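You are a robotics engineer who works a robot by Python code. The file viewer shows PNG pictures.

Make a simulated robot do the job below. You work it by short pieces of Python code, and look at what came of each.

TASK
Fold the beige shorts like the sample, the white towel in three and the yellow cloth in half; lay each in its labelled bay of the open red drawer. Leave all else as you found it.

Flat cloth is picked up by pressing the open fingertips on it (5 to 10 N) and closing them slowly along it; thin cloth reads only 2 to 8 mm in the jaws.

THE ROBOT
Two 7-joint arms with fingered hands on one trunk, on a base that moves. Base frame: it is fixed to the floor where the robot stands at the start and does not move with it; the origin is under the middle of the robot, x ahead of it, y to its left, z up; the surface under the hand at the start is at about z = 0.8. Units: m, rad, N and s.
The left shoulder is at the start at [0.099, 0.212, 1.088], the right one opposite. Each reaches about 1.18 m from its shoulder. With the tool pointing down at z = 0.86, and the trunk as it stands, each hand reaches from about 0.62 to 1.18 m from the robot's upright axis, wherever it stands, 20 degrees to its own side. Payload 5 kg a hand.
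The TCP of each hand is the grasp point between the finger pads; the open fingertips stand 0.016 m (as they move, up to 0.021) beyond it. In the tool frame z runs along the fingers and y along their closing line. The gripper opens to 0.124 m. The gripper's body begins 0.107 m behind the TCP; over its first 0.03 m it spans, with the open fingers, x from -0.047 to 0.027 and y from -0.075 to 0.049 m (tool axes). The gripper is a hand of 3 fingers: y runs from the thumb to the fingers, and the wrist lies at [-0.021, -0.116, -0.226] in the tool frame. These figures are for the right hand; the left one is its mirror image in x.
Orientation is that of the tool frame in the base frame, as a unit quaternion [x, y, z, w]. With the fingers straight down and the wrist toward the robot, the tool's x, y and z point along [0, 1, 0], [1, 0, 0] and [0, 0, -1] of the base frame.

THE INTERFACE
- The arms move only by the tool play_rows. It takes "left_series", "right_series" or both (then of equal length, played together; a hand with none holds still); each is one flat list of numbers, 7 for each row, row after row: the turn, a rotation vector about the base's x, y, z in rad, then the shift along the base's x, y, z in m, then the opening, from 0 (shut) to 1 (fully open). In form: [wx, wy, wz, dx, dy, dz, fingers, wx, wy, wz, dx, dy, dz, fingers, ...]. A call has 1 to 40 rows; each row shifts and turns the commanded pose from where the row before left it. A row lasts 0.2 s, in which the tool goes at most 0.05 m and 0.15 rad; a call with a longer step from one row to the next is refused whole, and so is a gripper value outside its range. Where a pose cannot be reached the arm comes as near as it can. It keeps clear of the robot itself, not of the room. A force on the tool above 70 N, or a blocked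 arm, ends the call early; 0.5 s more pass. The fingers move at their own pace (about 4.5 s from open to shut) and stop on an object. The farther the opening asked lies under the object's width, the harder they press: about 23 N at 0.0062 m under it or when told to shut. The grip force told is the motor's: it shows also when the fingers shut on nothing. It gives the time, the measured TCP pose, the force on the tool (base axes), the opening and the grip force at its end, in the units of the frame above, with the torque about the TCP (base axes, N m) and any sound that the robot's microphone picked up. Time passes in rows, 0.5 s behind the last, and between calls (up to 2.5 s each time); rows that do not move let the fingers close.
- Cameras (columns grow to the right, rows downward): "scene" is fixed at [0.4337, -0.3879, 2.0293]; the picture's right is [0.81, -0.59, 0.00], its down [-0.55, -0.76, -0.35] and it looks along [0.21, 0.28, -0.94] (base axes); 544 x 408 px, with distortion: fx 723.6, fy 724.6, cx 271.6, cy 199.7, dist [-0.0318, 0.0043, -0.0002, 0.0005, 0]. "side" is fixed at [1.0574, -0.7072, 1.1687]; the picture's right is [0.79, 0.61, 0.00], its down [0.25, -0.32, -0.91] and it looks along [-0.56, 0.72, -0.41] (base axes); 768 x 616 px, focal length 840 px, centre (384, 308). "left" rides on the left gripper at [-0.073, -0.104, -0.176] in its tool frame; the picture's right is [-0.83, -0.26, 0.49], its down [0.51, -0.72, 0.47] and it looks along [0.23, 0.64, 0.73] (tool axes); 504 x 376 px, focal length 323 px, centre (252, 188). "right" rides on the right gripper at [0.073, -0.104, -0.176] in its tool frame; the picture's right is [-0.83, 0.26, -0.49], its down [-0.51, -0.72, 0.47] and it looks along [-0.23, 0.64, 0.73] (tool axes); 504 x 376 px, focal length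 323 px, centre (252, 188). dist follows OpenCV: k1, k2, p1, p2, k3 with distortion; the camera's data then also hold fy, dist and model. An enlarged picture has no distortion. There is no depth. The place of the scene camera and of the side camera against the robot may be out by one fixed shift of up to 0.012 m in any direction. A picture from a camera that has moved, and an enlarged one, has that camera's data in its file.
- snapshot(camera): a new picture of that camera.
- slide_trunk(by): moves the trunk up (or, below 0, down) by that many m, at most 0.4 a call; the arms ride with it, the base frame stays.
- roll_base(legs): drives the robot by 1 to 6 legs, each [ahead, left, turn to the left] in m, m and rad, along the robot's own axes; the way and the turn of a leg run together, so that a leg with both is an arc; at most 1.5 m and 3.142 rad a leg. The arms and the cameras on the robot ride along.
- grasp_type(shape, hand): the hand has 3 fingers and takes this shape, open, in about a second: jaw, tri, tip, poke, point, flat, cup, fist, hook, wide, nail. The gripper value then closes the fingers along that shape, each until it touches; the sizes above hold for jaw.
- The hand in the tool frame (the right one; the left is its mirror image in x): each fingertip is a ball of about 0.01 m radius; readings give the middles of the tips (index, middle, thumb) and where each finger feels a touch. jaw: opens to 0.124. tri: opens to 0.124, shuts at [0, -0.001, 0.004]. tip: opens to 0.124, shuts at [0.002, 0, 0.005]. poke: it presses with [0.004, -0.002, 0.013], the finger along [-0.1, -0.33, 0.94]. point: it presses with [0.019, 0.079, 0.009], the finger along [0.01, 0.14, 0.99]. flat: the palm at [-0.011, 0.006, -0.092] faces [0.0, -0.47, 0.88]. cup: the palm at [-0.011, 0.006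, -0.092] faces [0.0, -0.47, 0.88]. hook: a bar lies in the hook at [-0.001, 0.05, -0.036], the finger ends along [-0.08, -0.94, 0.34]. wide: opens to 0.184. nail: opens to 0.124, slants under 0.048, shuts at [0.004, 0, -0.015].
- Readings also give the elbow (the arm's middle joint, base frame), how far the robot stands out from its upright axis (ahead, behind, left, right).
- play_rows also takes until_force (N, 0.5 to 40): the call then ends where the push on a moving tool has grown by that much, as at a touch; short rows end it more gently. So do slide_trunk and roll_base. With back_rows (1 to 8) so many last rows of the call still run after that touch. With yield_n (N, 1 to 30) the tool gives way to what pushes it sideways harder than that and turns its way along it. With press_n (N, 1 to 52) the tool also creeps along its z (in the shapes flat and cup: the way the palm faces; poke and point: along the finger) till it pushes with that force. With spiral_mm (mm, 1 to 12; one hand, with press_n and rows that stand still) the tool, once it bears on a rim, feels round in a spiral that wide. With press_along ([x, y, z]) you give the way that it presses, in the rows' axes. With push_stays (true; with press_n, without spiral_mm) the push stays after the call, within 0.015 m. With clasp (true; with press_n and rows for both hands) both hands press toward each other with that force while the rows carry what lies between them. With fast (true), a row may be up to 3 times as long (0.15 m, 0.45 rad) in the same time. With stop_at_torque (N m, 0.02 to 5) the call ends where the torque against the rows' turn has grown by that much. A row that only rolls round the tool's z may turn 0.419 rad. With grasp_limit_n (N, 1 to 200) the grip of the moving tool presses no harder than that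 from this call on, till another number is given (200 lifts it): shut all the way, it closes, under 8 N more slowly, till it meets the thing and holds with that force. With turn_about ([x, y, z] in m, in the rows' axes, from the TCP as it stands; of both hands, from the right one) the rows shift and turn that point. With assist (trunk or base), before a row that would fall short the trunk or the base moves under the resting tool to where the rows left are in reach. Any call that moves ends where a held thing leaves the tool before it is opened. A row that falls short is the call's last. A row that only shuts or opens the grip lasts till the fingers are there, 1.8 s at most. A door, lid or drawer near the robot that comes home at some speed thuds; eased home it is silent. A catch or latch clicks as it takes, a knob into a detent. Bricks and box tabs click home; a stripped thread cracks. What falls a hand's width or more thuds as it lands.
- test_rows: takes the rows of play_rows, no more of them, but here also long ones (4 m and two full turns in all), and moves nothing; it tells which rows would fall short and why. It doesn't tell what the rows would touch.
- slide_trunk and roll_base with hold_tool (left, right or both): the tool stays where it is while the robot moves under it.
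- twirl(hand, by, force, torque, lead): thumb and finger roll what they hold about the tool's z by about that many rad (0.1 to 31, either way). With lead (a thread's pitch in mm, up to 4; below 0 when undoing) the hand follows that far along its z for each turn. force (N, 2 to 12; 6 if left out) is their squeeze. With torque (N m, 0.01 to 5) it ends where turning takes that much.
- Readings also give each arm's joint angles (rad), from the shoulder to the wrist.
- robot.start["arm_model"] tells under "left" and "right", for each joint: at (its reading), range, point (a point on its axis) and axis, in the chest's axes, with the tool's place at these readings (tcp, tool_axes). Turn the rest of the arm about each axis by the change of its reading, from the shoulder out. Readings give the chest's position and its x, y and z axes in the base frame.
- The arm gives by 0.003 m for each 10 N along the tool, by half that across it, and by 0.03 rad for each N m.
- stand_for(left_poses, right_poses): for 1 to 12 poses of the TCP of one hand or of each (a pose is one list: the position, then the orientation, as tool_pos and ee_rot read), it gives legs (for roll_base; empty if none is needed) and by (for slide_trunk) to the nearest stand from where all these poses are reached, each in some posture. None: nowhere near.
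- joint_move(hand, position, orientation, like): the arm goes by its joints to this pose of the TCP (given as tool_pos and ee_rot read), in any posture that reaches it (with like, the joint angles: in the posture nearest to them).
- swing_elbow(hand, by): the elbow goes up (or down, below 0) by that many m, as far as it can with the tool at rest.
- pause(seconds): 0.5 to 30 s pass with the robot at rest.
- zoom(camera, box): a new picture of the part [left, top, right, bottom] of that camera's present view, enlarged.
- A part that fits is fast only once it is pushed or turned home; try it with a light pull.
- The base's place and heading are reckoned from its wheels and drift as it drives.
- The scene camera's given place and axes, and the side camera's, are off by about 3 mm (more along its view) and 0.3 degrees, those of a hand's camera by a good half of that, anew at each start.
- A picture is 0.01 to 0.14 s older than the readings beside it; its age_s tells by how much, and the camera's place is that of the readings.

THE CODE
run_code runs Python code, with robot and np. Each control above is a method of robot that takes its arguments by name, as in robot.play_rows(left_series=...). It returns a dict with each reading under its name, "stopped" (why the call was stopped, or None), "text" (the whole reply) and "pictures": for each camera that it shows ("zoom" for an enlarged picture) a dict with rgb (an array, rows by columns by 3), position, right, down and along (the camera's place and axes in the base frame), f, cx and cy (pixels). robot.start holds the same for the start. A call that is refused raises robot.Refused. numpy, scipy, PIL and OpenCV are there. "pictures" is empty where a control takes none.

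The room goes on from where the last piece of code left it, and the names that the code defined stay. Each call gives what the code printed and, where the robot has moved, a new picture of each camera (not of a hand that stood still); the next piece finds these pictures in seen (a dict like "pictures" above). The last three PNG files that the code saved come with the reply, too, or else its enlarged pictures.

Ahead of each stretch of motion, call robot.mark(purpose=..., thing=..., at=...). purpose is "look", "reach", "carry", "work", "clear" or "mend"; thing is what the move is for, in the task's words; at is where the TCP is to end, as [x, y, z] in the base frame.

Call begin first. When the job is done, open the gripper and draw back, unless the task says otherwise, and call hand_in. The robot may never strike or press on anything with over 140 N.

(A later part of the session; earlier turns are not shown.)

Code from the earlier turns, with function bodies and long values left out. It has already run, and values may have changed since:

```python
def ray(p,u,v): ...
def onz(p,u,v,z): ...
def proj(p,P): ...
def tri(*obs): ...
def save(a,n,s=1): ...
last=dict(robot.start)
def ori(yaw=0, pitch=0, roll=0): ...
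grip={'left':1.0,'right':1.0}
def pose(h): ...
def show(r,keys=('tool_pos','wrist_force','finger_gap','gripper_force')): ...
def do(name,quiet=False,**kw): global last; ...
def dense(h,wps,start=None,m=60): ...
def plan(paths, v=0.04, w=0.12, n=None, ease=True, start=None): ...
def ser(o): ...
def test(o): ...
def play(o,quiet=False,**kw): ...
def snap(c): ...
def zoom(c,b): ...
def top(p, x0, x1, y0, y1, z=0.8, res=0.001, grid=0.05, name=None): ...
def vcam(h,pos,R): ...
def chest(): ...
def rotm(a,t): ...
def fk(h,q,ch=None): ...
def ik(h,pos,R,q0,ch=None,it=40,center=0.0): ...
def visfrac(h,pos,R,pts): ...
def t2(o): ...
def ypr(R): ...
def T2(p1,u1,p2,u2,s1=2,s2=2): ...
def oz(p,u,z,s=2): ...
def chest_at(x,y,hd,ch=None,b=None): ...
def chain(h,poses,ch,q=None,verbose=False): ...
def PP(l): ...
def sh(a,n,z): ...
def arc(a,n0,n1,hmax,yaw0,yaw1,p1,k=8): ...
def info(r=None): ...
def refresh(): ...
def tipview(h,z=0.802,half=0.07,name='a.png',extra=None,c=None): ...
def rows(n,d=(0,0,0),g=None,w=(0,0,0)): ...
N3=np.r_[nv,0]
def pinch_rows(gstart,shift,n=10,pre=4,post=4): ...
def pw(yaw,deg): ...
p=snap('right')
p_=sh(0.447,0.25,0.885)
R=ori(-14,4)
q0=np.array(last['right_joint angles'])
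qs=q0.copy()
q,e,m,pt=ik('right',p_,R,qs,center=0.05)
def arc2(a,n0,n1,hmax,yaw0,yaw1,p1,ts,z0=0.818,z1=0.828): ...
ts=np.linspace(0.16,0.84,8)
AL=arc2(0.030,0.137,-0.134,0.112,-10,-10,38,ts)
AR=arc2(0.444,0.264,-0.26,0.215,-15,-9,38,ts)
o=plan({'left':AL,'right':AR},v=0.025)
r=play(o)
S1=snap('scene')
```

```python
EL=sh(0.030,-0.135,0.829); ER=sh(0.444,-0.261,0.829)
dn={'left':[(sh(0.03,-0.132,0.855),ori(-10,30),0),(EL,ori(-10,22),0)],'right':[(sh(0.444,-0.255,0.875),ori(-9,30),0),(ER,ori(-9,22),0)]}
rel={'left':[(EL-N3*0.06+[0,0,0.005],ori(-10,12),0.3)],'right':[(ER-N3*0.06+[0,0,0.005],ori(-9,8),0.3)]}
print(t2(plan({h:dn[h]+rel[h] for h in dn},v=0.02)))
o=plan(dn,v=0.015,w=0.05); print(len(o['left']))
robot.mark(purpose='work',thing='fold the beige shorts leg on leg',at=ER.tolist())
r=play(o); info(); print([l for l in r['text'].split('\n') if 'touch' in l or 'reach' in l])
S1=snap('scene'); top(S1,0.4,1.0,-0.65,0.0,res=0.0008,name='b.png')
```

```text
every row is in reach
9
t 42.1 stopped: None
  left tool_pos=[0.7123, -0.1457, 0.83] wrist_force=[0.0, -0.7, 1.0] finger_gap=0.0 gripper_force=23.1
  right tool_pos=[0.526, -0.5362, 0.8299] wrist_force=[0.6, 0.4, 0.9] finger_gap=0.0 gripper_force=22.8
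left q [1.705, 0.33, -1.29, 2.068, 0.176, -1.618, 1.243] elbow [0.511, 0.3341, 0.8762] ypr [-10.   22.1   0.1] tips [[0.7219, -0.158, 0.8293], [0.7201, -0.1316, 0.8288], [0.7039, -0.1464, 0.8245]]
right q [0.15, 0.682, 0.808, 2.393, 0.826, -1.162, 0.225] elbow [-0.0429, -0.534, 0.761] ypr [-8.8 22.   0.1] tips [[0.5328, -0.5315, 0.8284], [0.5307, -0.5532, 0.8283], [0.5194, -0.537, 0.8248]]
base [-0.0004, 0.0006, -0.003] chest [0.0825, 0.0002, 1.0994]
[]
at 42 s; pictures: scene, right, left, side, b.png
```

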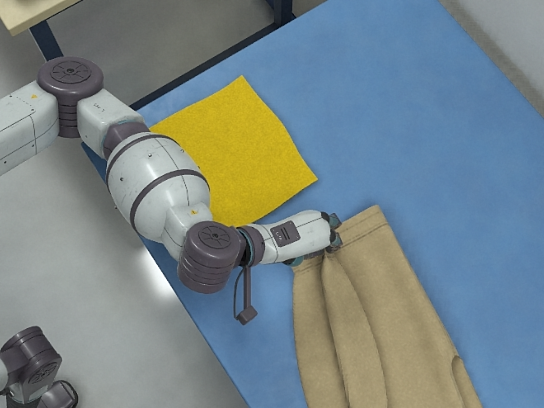

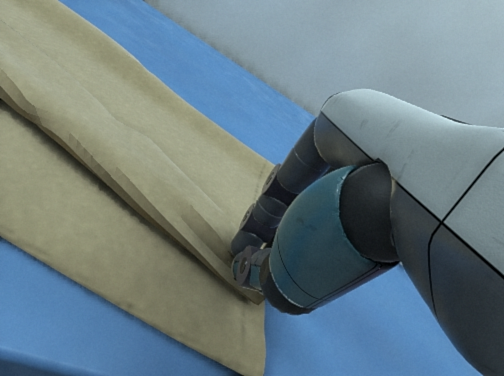

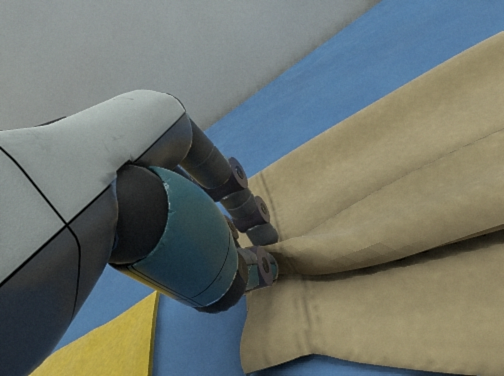

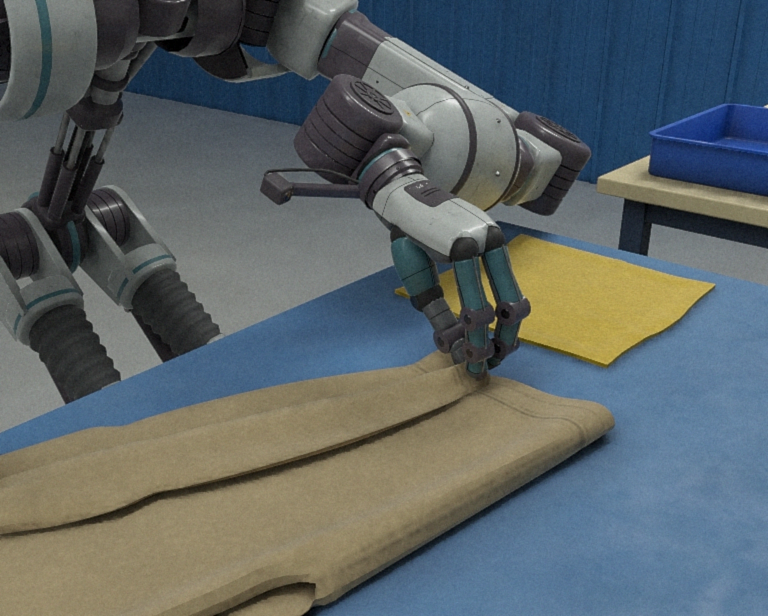

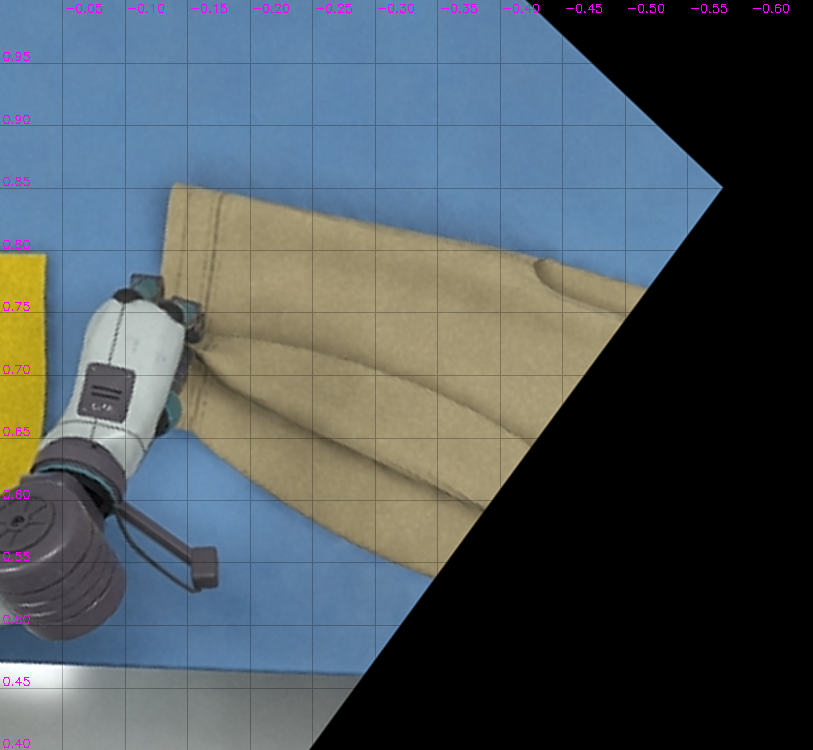

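```python
rel={'left':[(EL-N3*0.018+[0,0,0.003],ori(-10,10),0.3),(EL-N3*0.075+[0,0,0.0],ori(-10,5),0.3),(EL-N3*0.085+[0,0,0.05],ori(-10,5),0.3)],
     'right':[(ER-N3*0.018+[0,0,0.003],ori(-9,10),0.3),(ER-N3*0.07+[0,0,0.0],ori(-9,3),0.3),(ER-N3*0.072+[0,0,0.05],ori(-9,3),0.3)]}
o1=plan({h:rel[h][:1] for h in rel},n=7,ease=False)
st={h:(rel[h][0][0],rel[h][0][1]) for h in rel}; gk=dict(grip); grip.update(left=0.3,right=0.3)
o2=plan({h:rel[h][1:] for h in rel},v=0.01,start=st,ease=False); grip.update(gk)
o={h:np.vstack([o1[h],o2[h]]) for h in rel}; print(len(o['left']),t2(o))
robot.mark(purpose='clear',thing='beige shorts, let go and turn the edge out',at=rel['right'][-1][0].tolist())
r=play(o); info(); print([l for l in r['text'].split('\n') if 'touch' in l or 'reach' in l])
S1=snap('scene'); top(S1,0.4,1.0,-0.65,0.0,res=0.0008,name='b.png')
```

```text
18 every row is in reach
t 46.0 stopped: None
  left tool_pos=[0.6293, -0.1335, 0.8782] wrist_force=[0.3, 0.0, 0.3] finger_gap=0.0353 gripper_force=0.0
  right tool_pos=[0.4543, -0.5247, 0.8793] wrist_force=[-0.1, 0.1, -0.2] finger_gap=0.0359 gripper_force=0.0
left q [1.784, 0.283, -1.166, 2.15, 0.585, -1.888, 1.26] elbow [0.5329, 0.3139, 0.9109] ypr [-10.    4.9  -0.1] tips [[0.6556, -0.1466, 0.875], [0.6601, -0.1237, 0.875], [0.6009, -0.1273, 0.8714]]
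right q [0.12, 0.878, 0.988, 2.436, 1.098, -1.587, 0.365] elbow [-0.0221, -0.5991, 0.8309] ypr [-9.2  3.2  0. ] tips [[0.4833, -0.5217, 0.8761], [0.4796, -0.5451, 0.8763], [0.4252, -0.5212, 0.874]]
base [-0.0005, 0.0006, -0.003] chest [0.0826, 0.0001, 1.0996]
[]
at 46 s; pictures: scene, right, left, side, b.png
```

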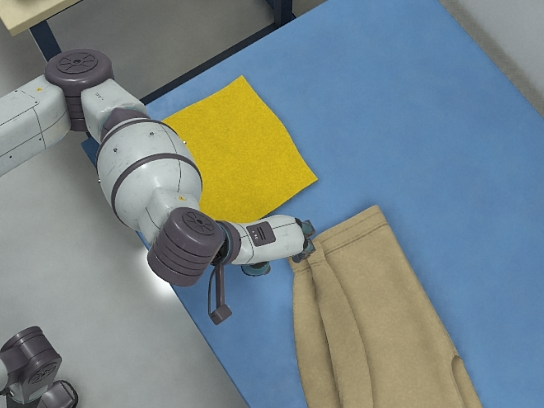

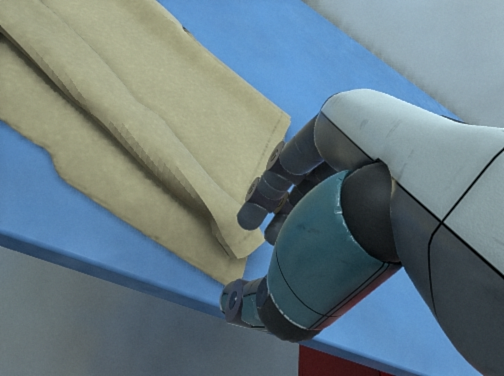

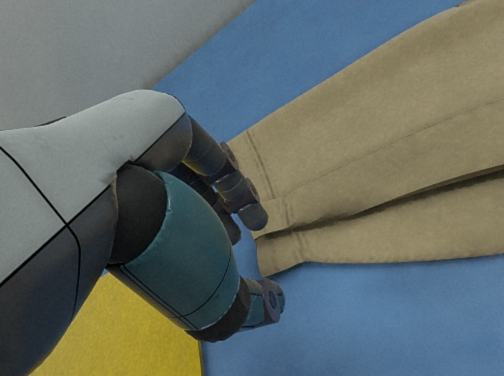

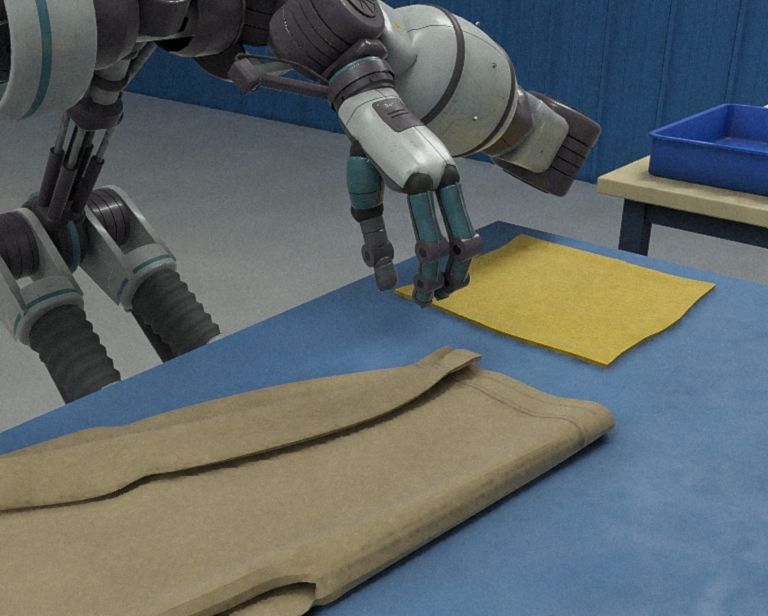

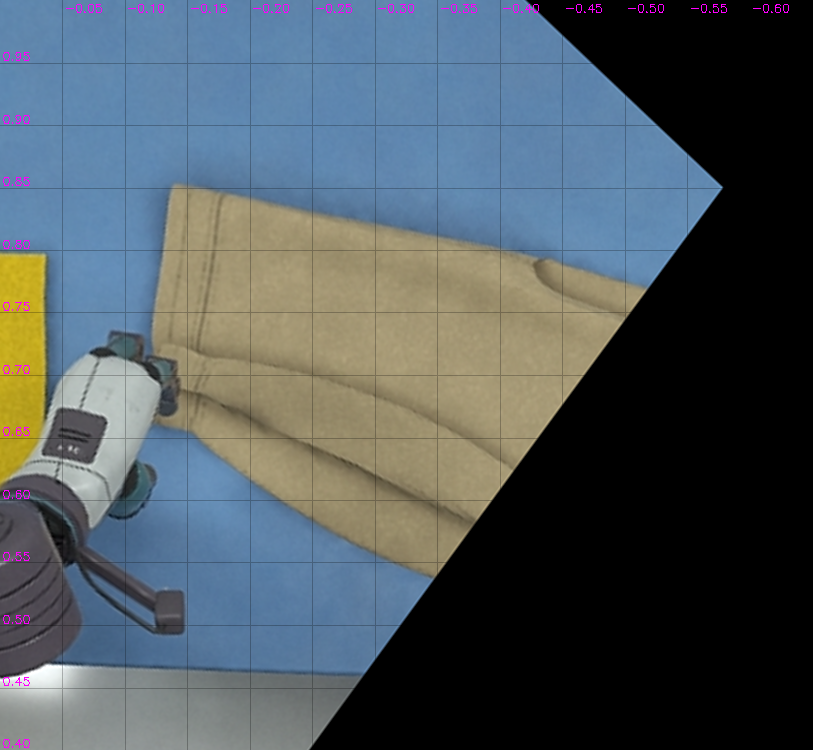

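```python
pr=snap('right'); pl=snap('left'); sd=snap('side')
top(pr,0.42,0.9,-0.7,-0.25,z=0.812,res=0.0006,name='a.png')
top(pl,0.45,0.9,-0.5,-0.05,z=0.812,res=0.0006,name='b.png')
save(zoom('side',[200,320,520,520])['rgb'],'c.png',1.3)
print(tri((sd,481,355),(pl,283,197)))
```

```text
(array([ 0.7183, -0.1582,  0.8273]), [0.016291320072732554, 0.01629132007273255])
at 46 s; pictures: a.png, b.png, c.png
```

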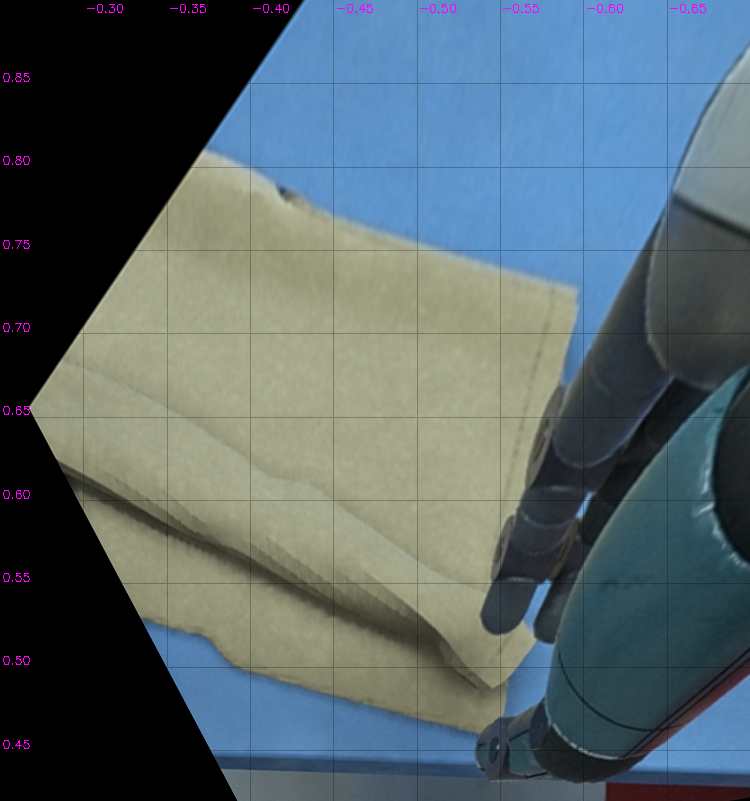

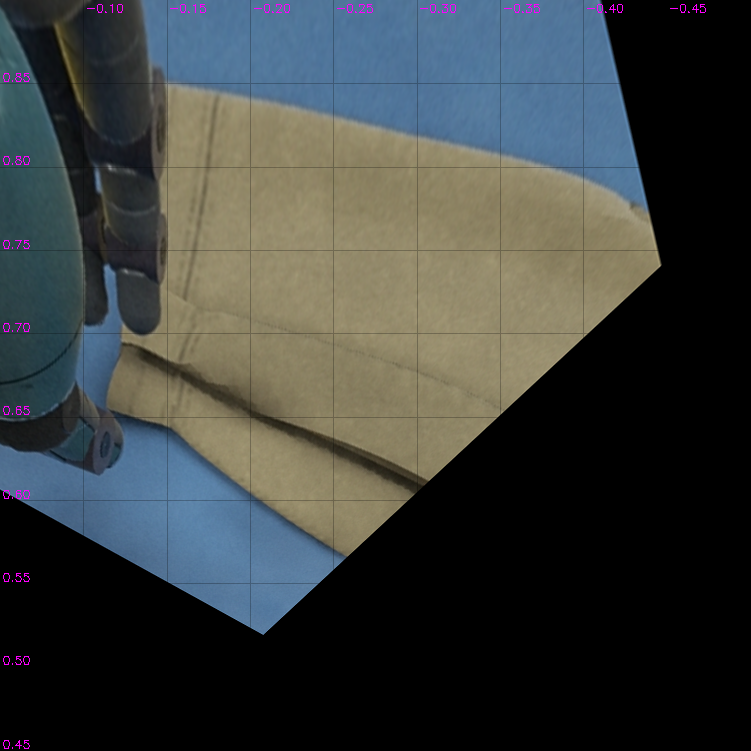

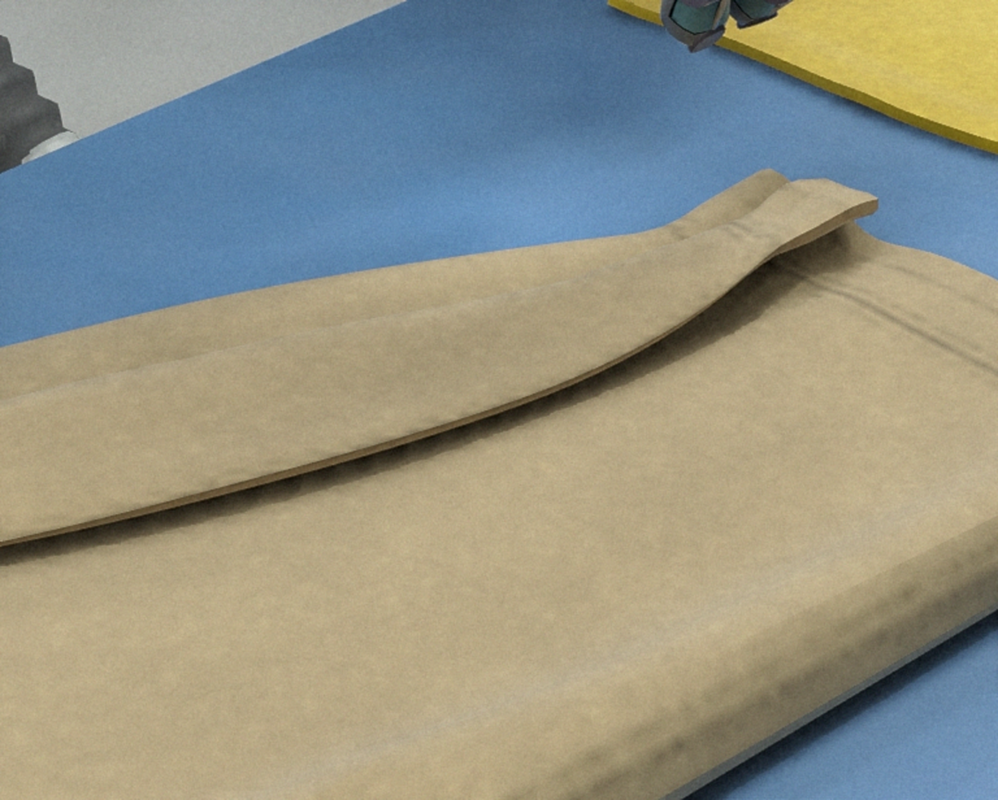

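```python
zs=0.824
SL,TL=np.array([0.738,-0.222,zs]),np.array([0.618,-0.18,zs+0.002])
SR,TR=np.array([0.636,-0.458,zs]),np.array([0.515,-0.418,zs+0.002])
RL,RR_=ori(-15,4),ori(-5,4)
pa={'left':[(SL+[0,0,0.04],RL,0),(SL,RL,0)],'right':[(SR+[0,0,0.04],RR_,0),(SR,RR_,0)]}
pb={'left':[(TL,RL,0)],'right':[(TR,ori(5,0),0)]}
print(t2(plan({h:pa[h]+pb[h] for h in pa},v=0.02)))
robot.mark(purpose='mend',thing='turned-back edge of the beige shorts',at=SR.tolist())
r=play(plan(pa,v=0.022)); info()
save(zoom('side',[0,300,520,616])['rgb'],'c.png',1.3)
```

```text
every row is in reach
t 49.1 stopped: None
  left tool_pos=[0.7382, -0.2219, 0.8234] wrist_force=[-0.2, -0.2, 0.1] finger_gap=0.0 gripper_force=3.4
  right tool_pos=[0.6367, -0.4587, 0.8231] wrist_force=[0.3, -0.1, -0.3] finger_gap=0.0 gripper_force=3.6
left q [1.815, 0.154, -1.25, 1.752, 0.56, -1.59, 1.11] elbow [0.5463, 0.2508, 0.919] ypr [-14.8   3.9   0.3] tips [[0.7421, -0.2322, 0.8194], [0.7467, -0.2074, 0.8208], [0.7322, -0.2204, 0.8214]]
right q [0.445, 1.391, 0.176, 2.199, 0.951, -1.117, 0.763] elbow [0.119, -0.6841, 1.0041] ypr [-4.8  3.9  0. ] tips [[0.6445, -0.4504, 0.8185], [0.6401, -0.4755, 0.8193], [0.6292, -0.4584, 0.8193]]
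base [-0.0005, 0.0006, -0.003] chest [0.0825, 0.0, 1.1]
at 49 s; pictures: scene, right, left, side, c.png
```

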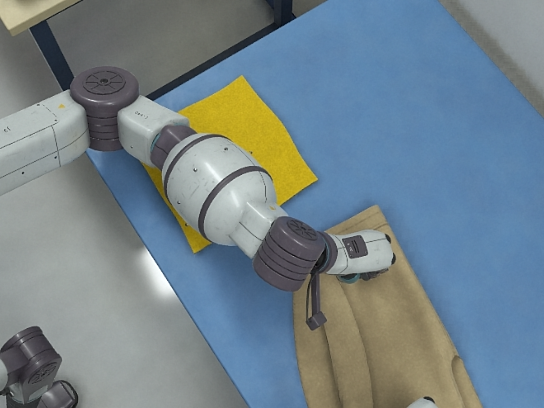

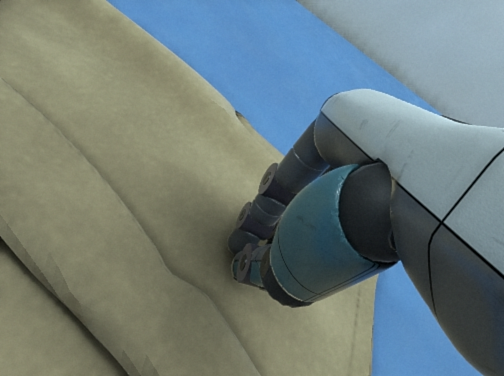

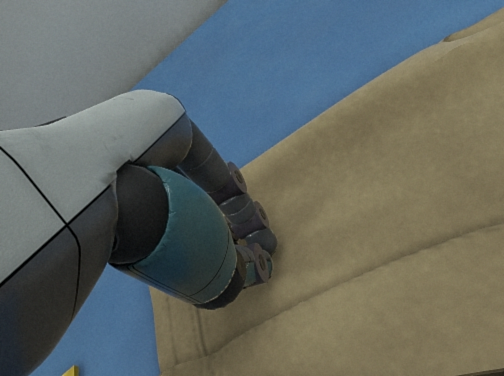

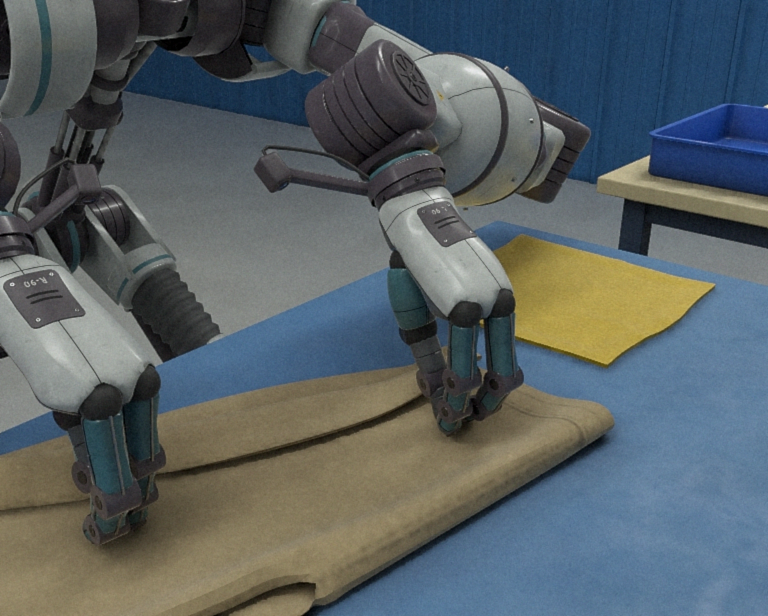

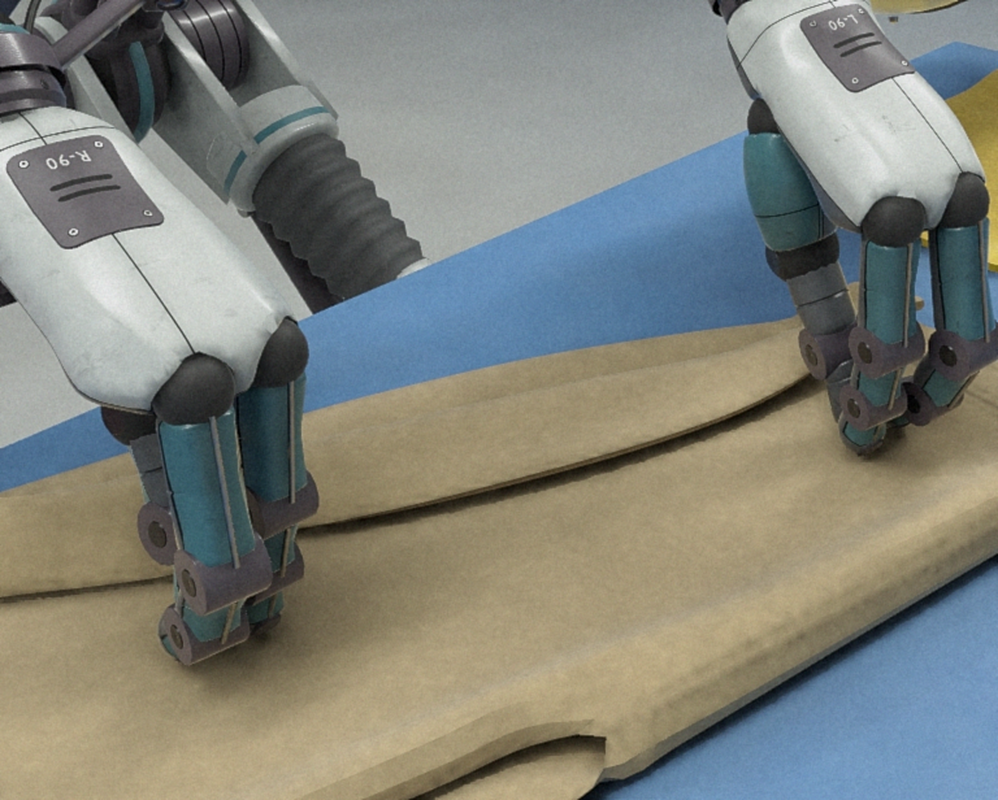

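```python
pb={'left':[(SL+[-0.01,0.003,-0.002],RL,0),(TL,RL,0)],'right':[(SR+[-0.01,0.003,-0.002],RR_,0),(TR,ori(5,0),0)]}
robot.mark(purpose='mend',thing='turned-back edge of the beige shorts',at=TR.tolist())
r=play(plan(pb,v=0.011)); info()
S1=snap('scene'); top(S1,0.4,1.0,-0.65,0.0,res=0.0008,name='b.png')
```

```text
t 52.3 stopped: None
  left tool_pos=[0.6177, -0.1808, 0.8266] wrist_force=[0.4, 0.0, 0.0] finger_gap=0.0 gripper_force=22.6
  right tool_pos=[0.5153, -0.4179, 0.8267] wrist_force=[0.1, -0.2, 0.5] finger_gap=0.0 gripper_force=23.9
left q [1.756, 0.236, -1.265, 2.094, 0.538, -1.784, 1.253] elbow [0.5299, 0.29, 0.893] ypr [-15.    4.3  -0.1] tips [[0.6216, -0.1923, 0.8216], [0.6255, -0.1674, 0.8234], [0.6141, -0.179, 0.8249]]
right q [0.155, 1.107, 0.616, 2.438, 1.065, -1.36, 0.475] elbow [0.0361, -0.649, 0.9001] ypr [4.9 0.2 0.2] tips [[0.5191, -0.4078, 0.8214], [0.5189, -0.4325, 0.8239], [0.5109, -0.4198, 0.8238]]
base [-0.0005, 0.0006, -0.003] chest [0.0826, 0.0001, 1.0993]
at 53 s; pictures: scene, right, left, side, b.png
```

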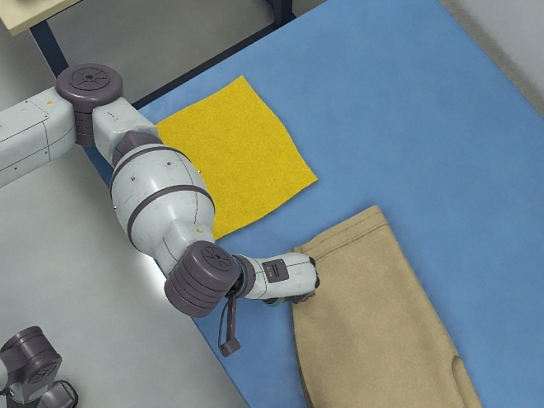

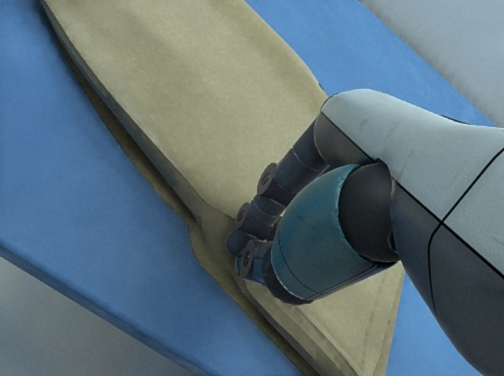

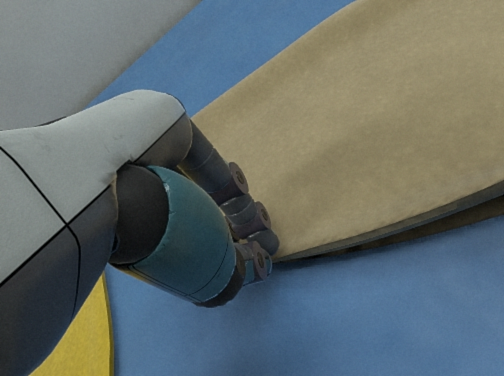

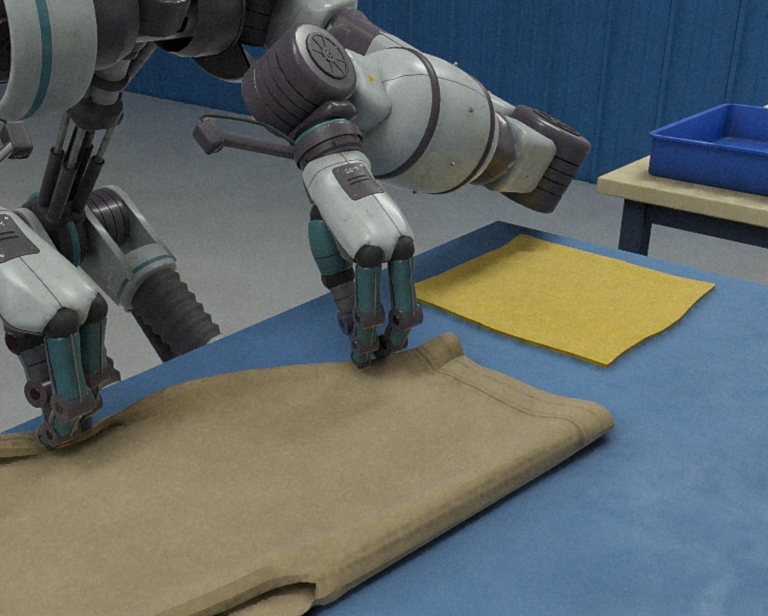

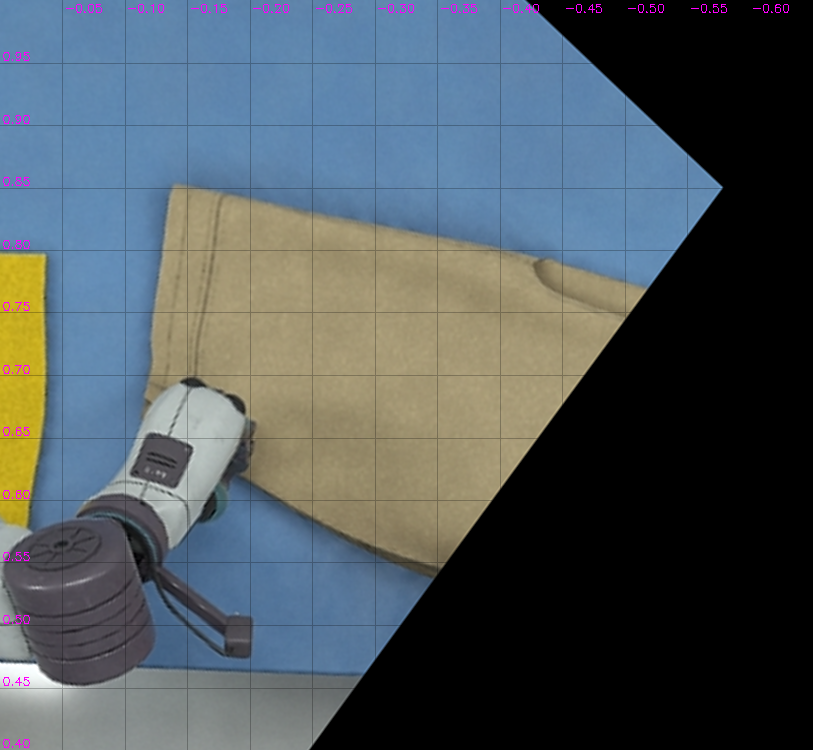

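```python
save(zoom('side',[380,300,520,410])['rgb'],'a.png')
save(zoom('side',[0,360,200,500])['rgb'],'b.png')
save(zoom('right',[160,180,420,376])['rgb'],'c.png',2)
```

```text
at 54 s; pictures: a.png, b.png, c.png
```

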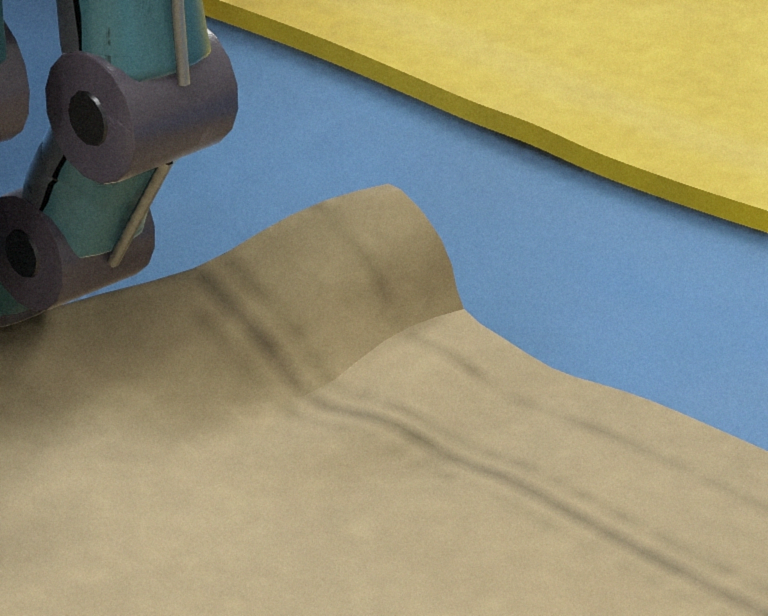

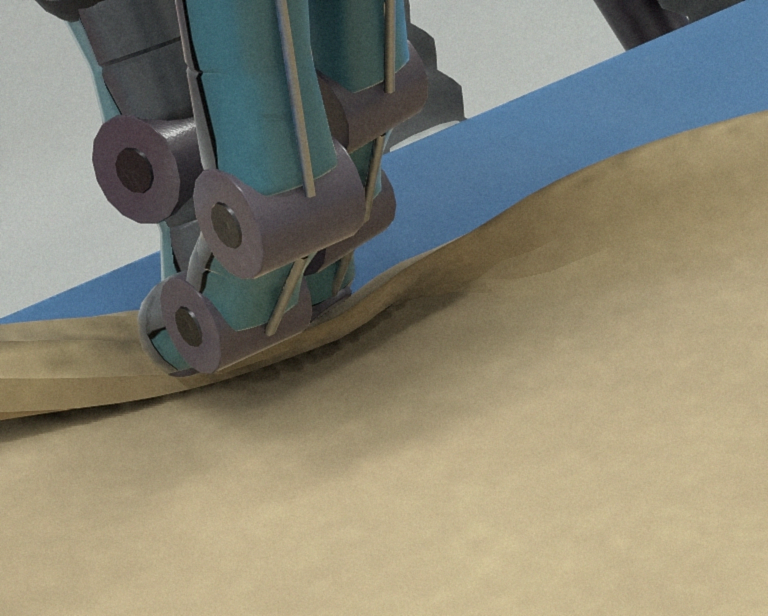

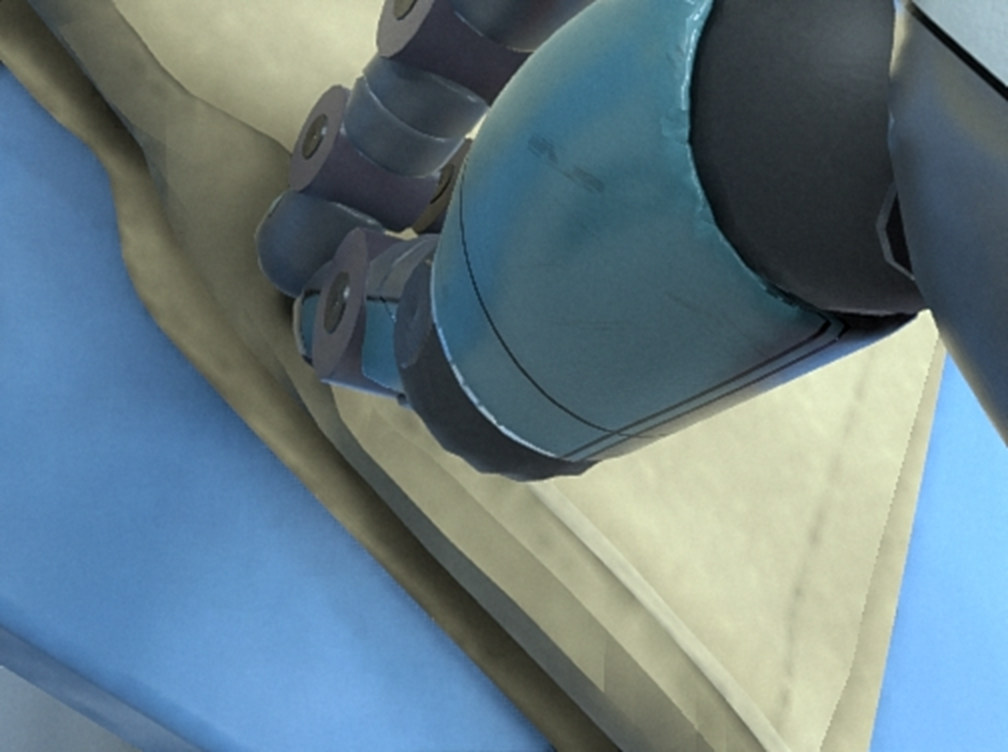

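```python
pb={'left':[([0.605,-0.176,0.828],RL,0),([0.66,-0.15,0.862],RL,0),([0.712,-0.138,0.845],ori(-10,4),0),([0.712,-0.138,0.824],ori(-10,4),0),([0.638,-0.126,0.8235],ori(-10,4),0),([0.63,-0.125,0.87],ori(-10,4),0.1)],
    'right':[([0.478,-0.412,0.823],ori(15,0),0),([0.49,-0.46,0.862],ori(10,0),0),([0.545,-0.533,0.845],ori(-3,2),0),([0.545,-0.533,0.8215],ori(-3,2),0),([0.443,-0.518,0.821],ori(0,0),0),([0.445,-0.52,0.87],ori(0,0),0.1)]}
o=plan(pb,v=0.013); print(len(o['left']),t2(o))
```

```text
31 every row is in reach
at 54 s; pictures: scene, side
```

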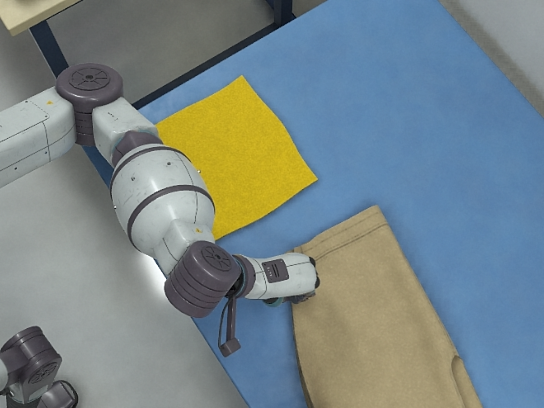

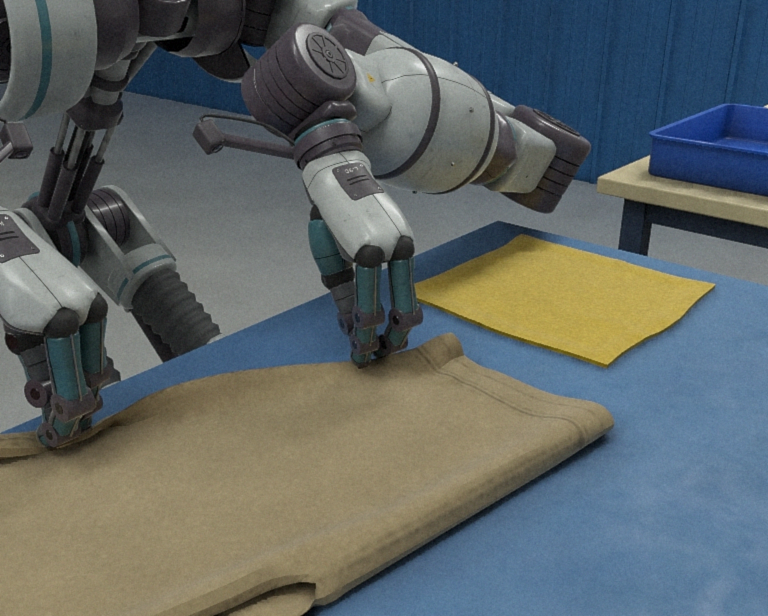

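```python
for h in pb: pb[h][-1]=(pb[h][-1][0],pb[h][-1][1],0)
o=plan(pb,v=0.013)
robot.mark(purpose='mend',thing='curled corners of the beige shorts',at=[0.445,-0.52,0.87])
r=play(o); info()
S1=snap('scene'); top(S1,0.4,1.0,-0.65,0.0,res=0.0008,name='b.png')
pr=snap('right'); top(pr,0.42,0.9,-0.7,-0.25,z=0.808,res=0.0006,name='a.png')
```

```text
t 60.3 stopped: None
  left tool_pos=[0.6297, -0.1251, 0.8696] wrist_force=[0.1, -0.2, 0.1] finger_gap=0.0 gripper_force=3.0
  right tool_pos=[0.445, -0.5202, 0.8695] wrist_force=[0.2, 0.2, -0.4] finger_gap=0.0 gripper_force=3.0
left q [1.785, 0.311, -1.178, 2.155, 0.606, -1.868, 1.272] elbow [0.5299, 0.3259, 0.913] ypr [-9.9  4.  -0.4] tips [[0.6354, -0.1355, 0.8658], [0.6377, -0.1108, 0.866], [0.628, -0.1229, 0.8688]]
right q [0.023, 0.916, 1.03, 2.402, 1.225, -1.529, 0.237] elbow [-0.038, -0.6101, 0.8581] ypr [-0.2 -0.1 -0.4] tips [[0.4513, -0.51, 0.8646], [0.4509, -0.5363, 0.8643], [0.4378, -0.5226, 0.8678]]
base [-0.0005, 0.0006, -0.003] chest [0.0826, -0.0001, 1.0998]
at 60 s; pictures: scene, right, left, side, b.png, a.png
```

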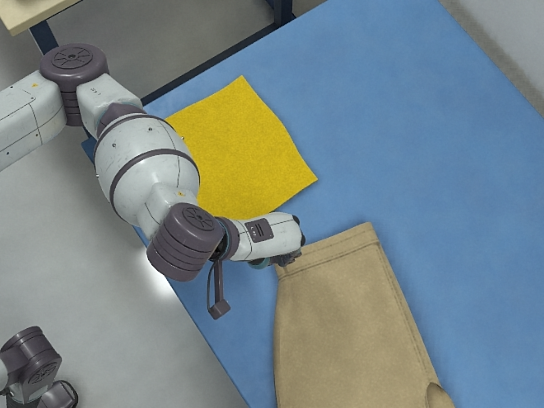

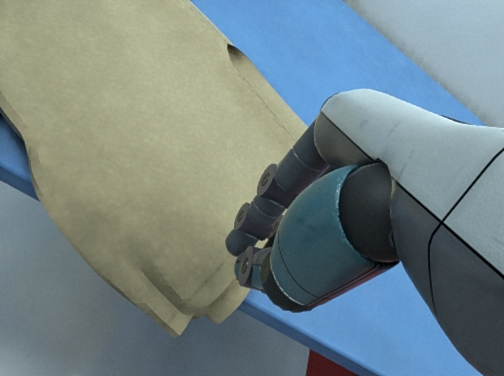

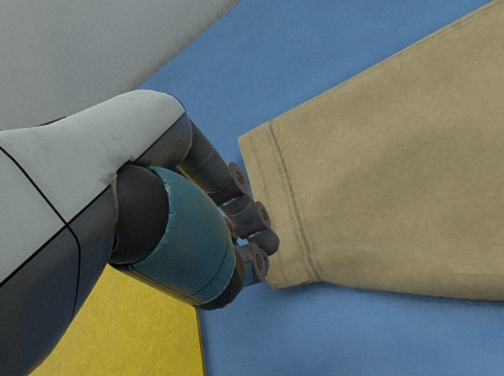

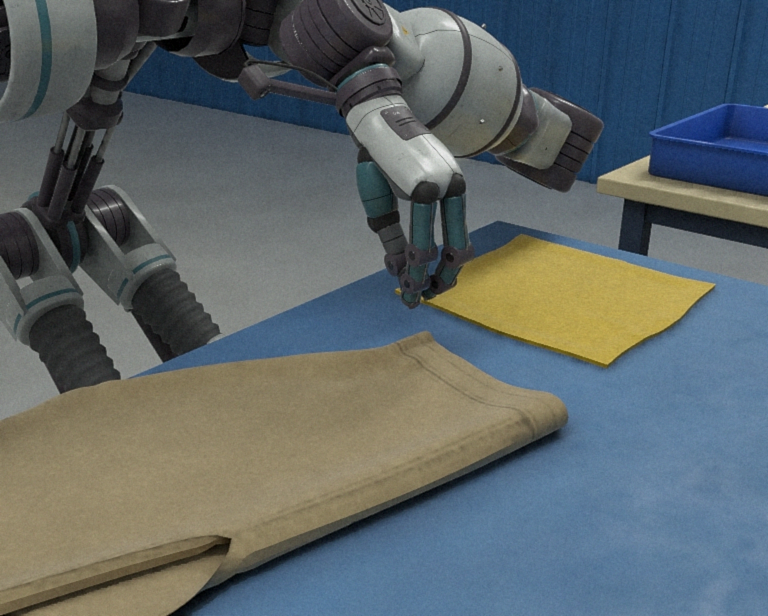

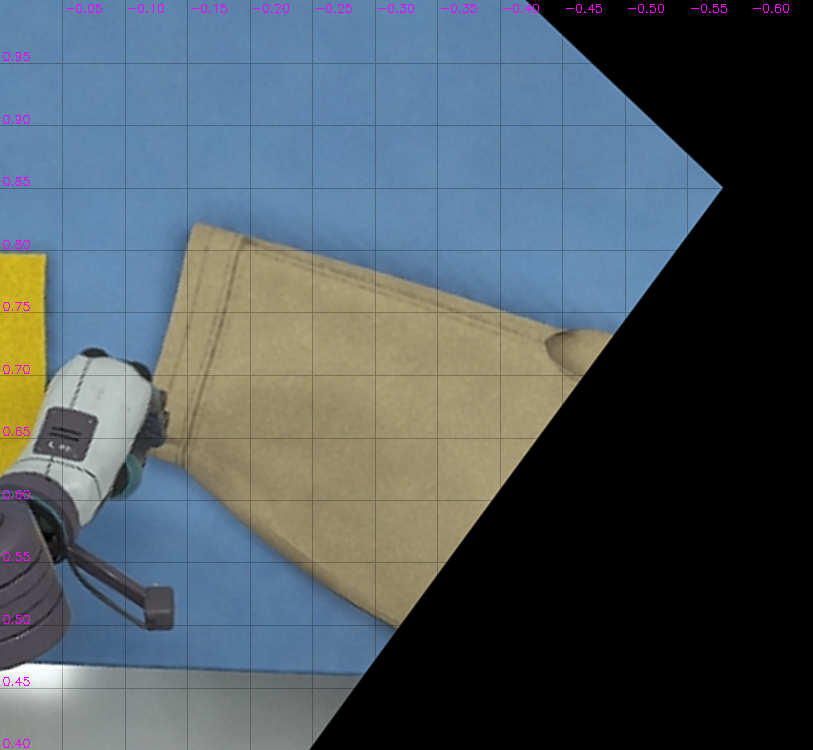

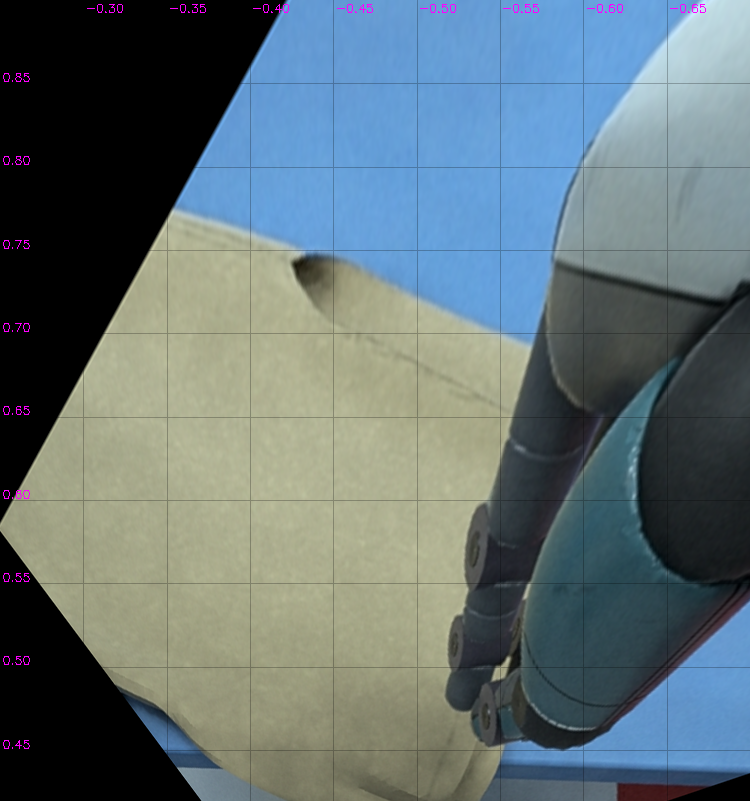

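```python
save(zoom('right',[0,110,270,376])['rgb'],'a.png',2)
save(zoom('left',[220,90,440,320])['rgb'],'b.png',2)
save(zoom('side',[340,300,620,500])['rgb'],'c.png',1.3)
```

```text
at 60 s; pictures: a.png, b.png, c.png
```

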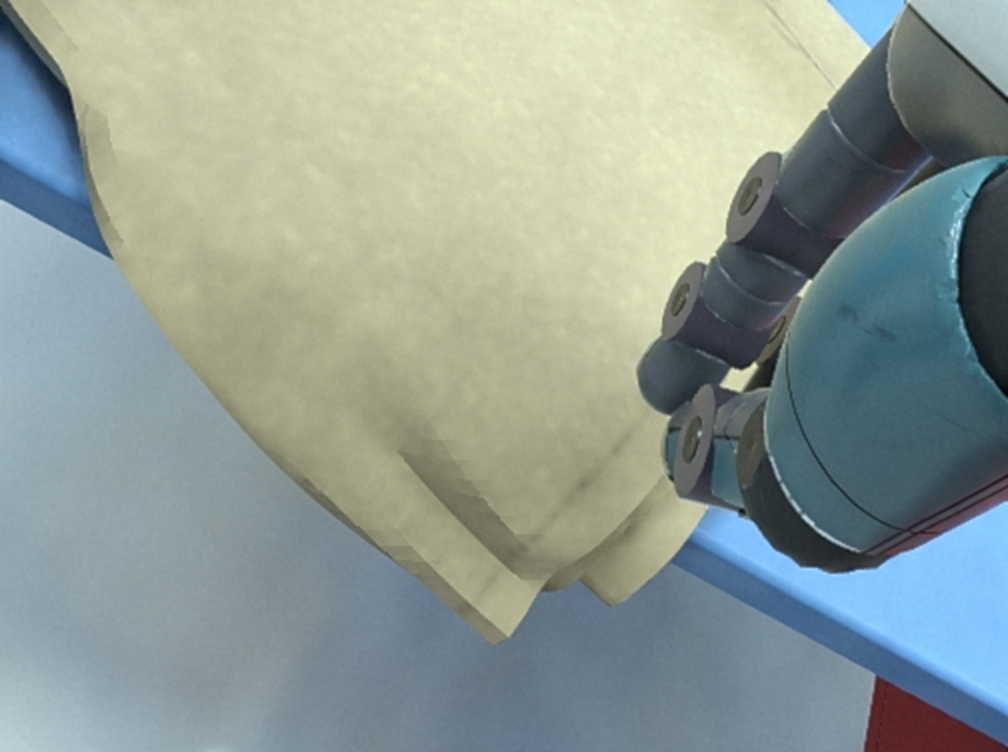

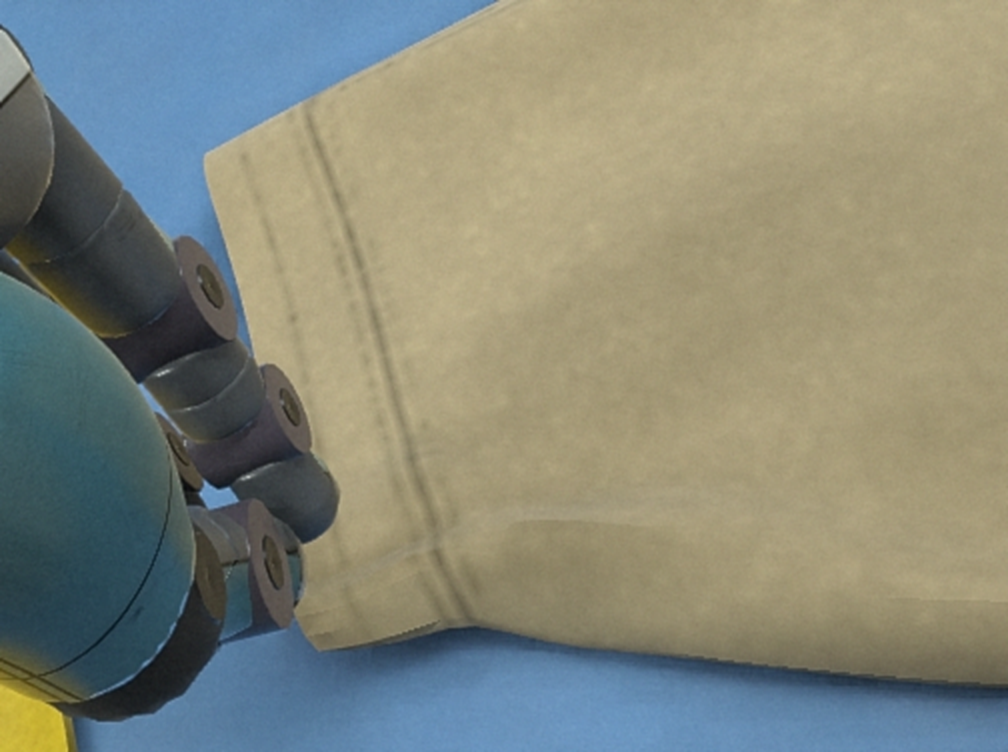

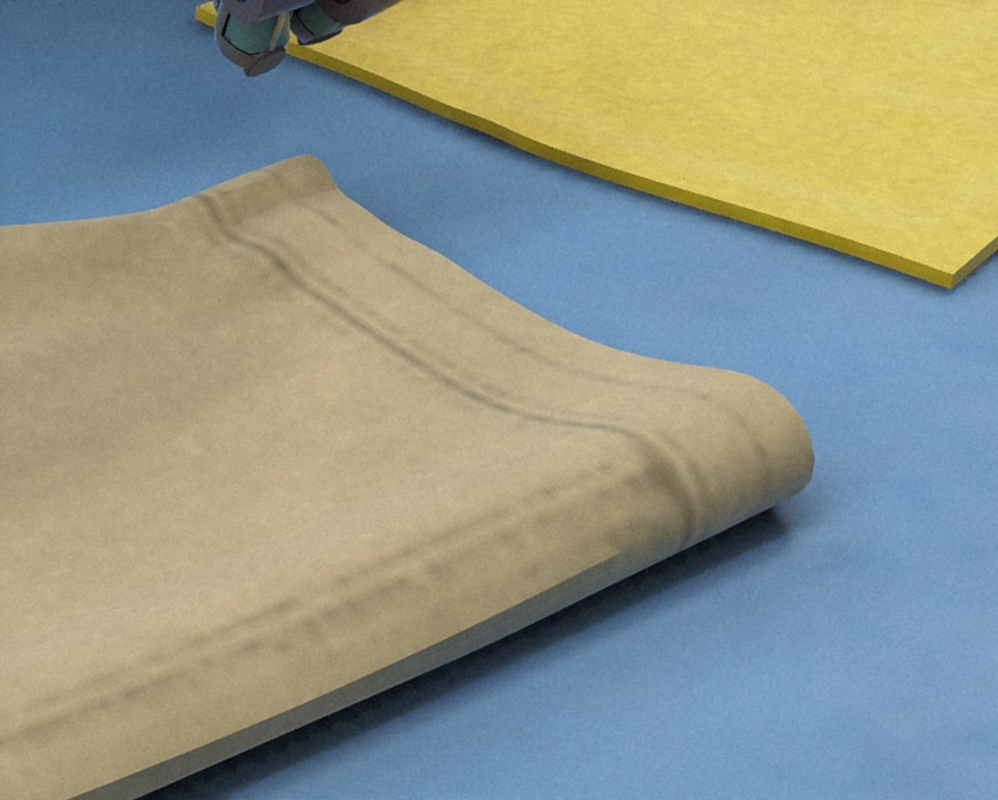

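```python
Zs=zoom('side',[0,480,280,616]); save(Zs['rgb'],'a.png',1.4)
Zc=zoom('scene',[400,350,490,408]); save(Zc['rgb'],'b.png',1.6)
Zr=zoom('right',[200,10,340,170]); save(Zr['rgb'],'c.png',2)
```

```text
at 60 s; pictures: a.png, b.png, c.png
```

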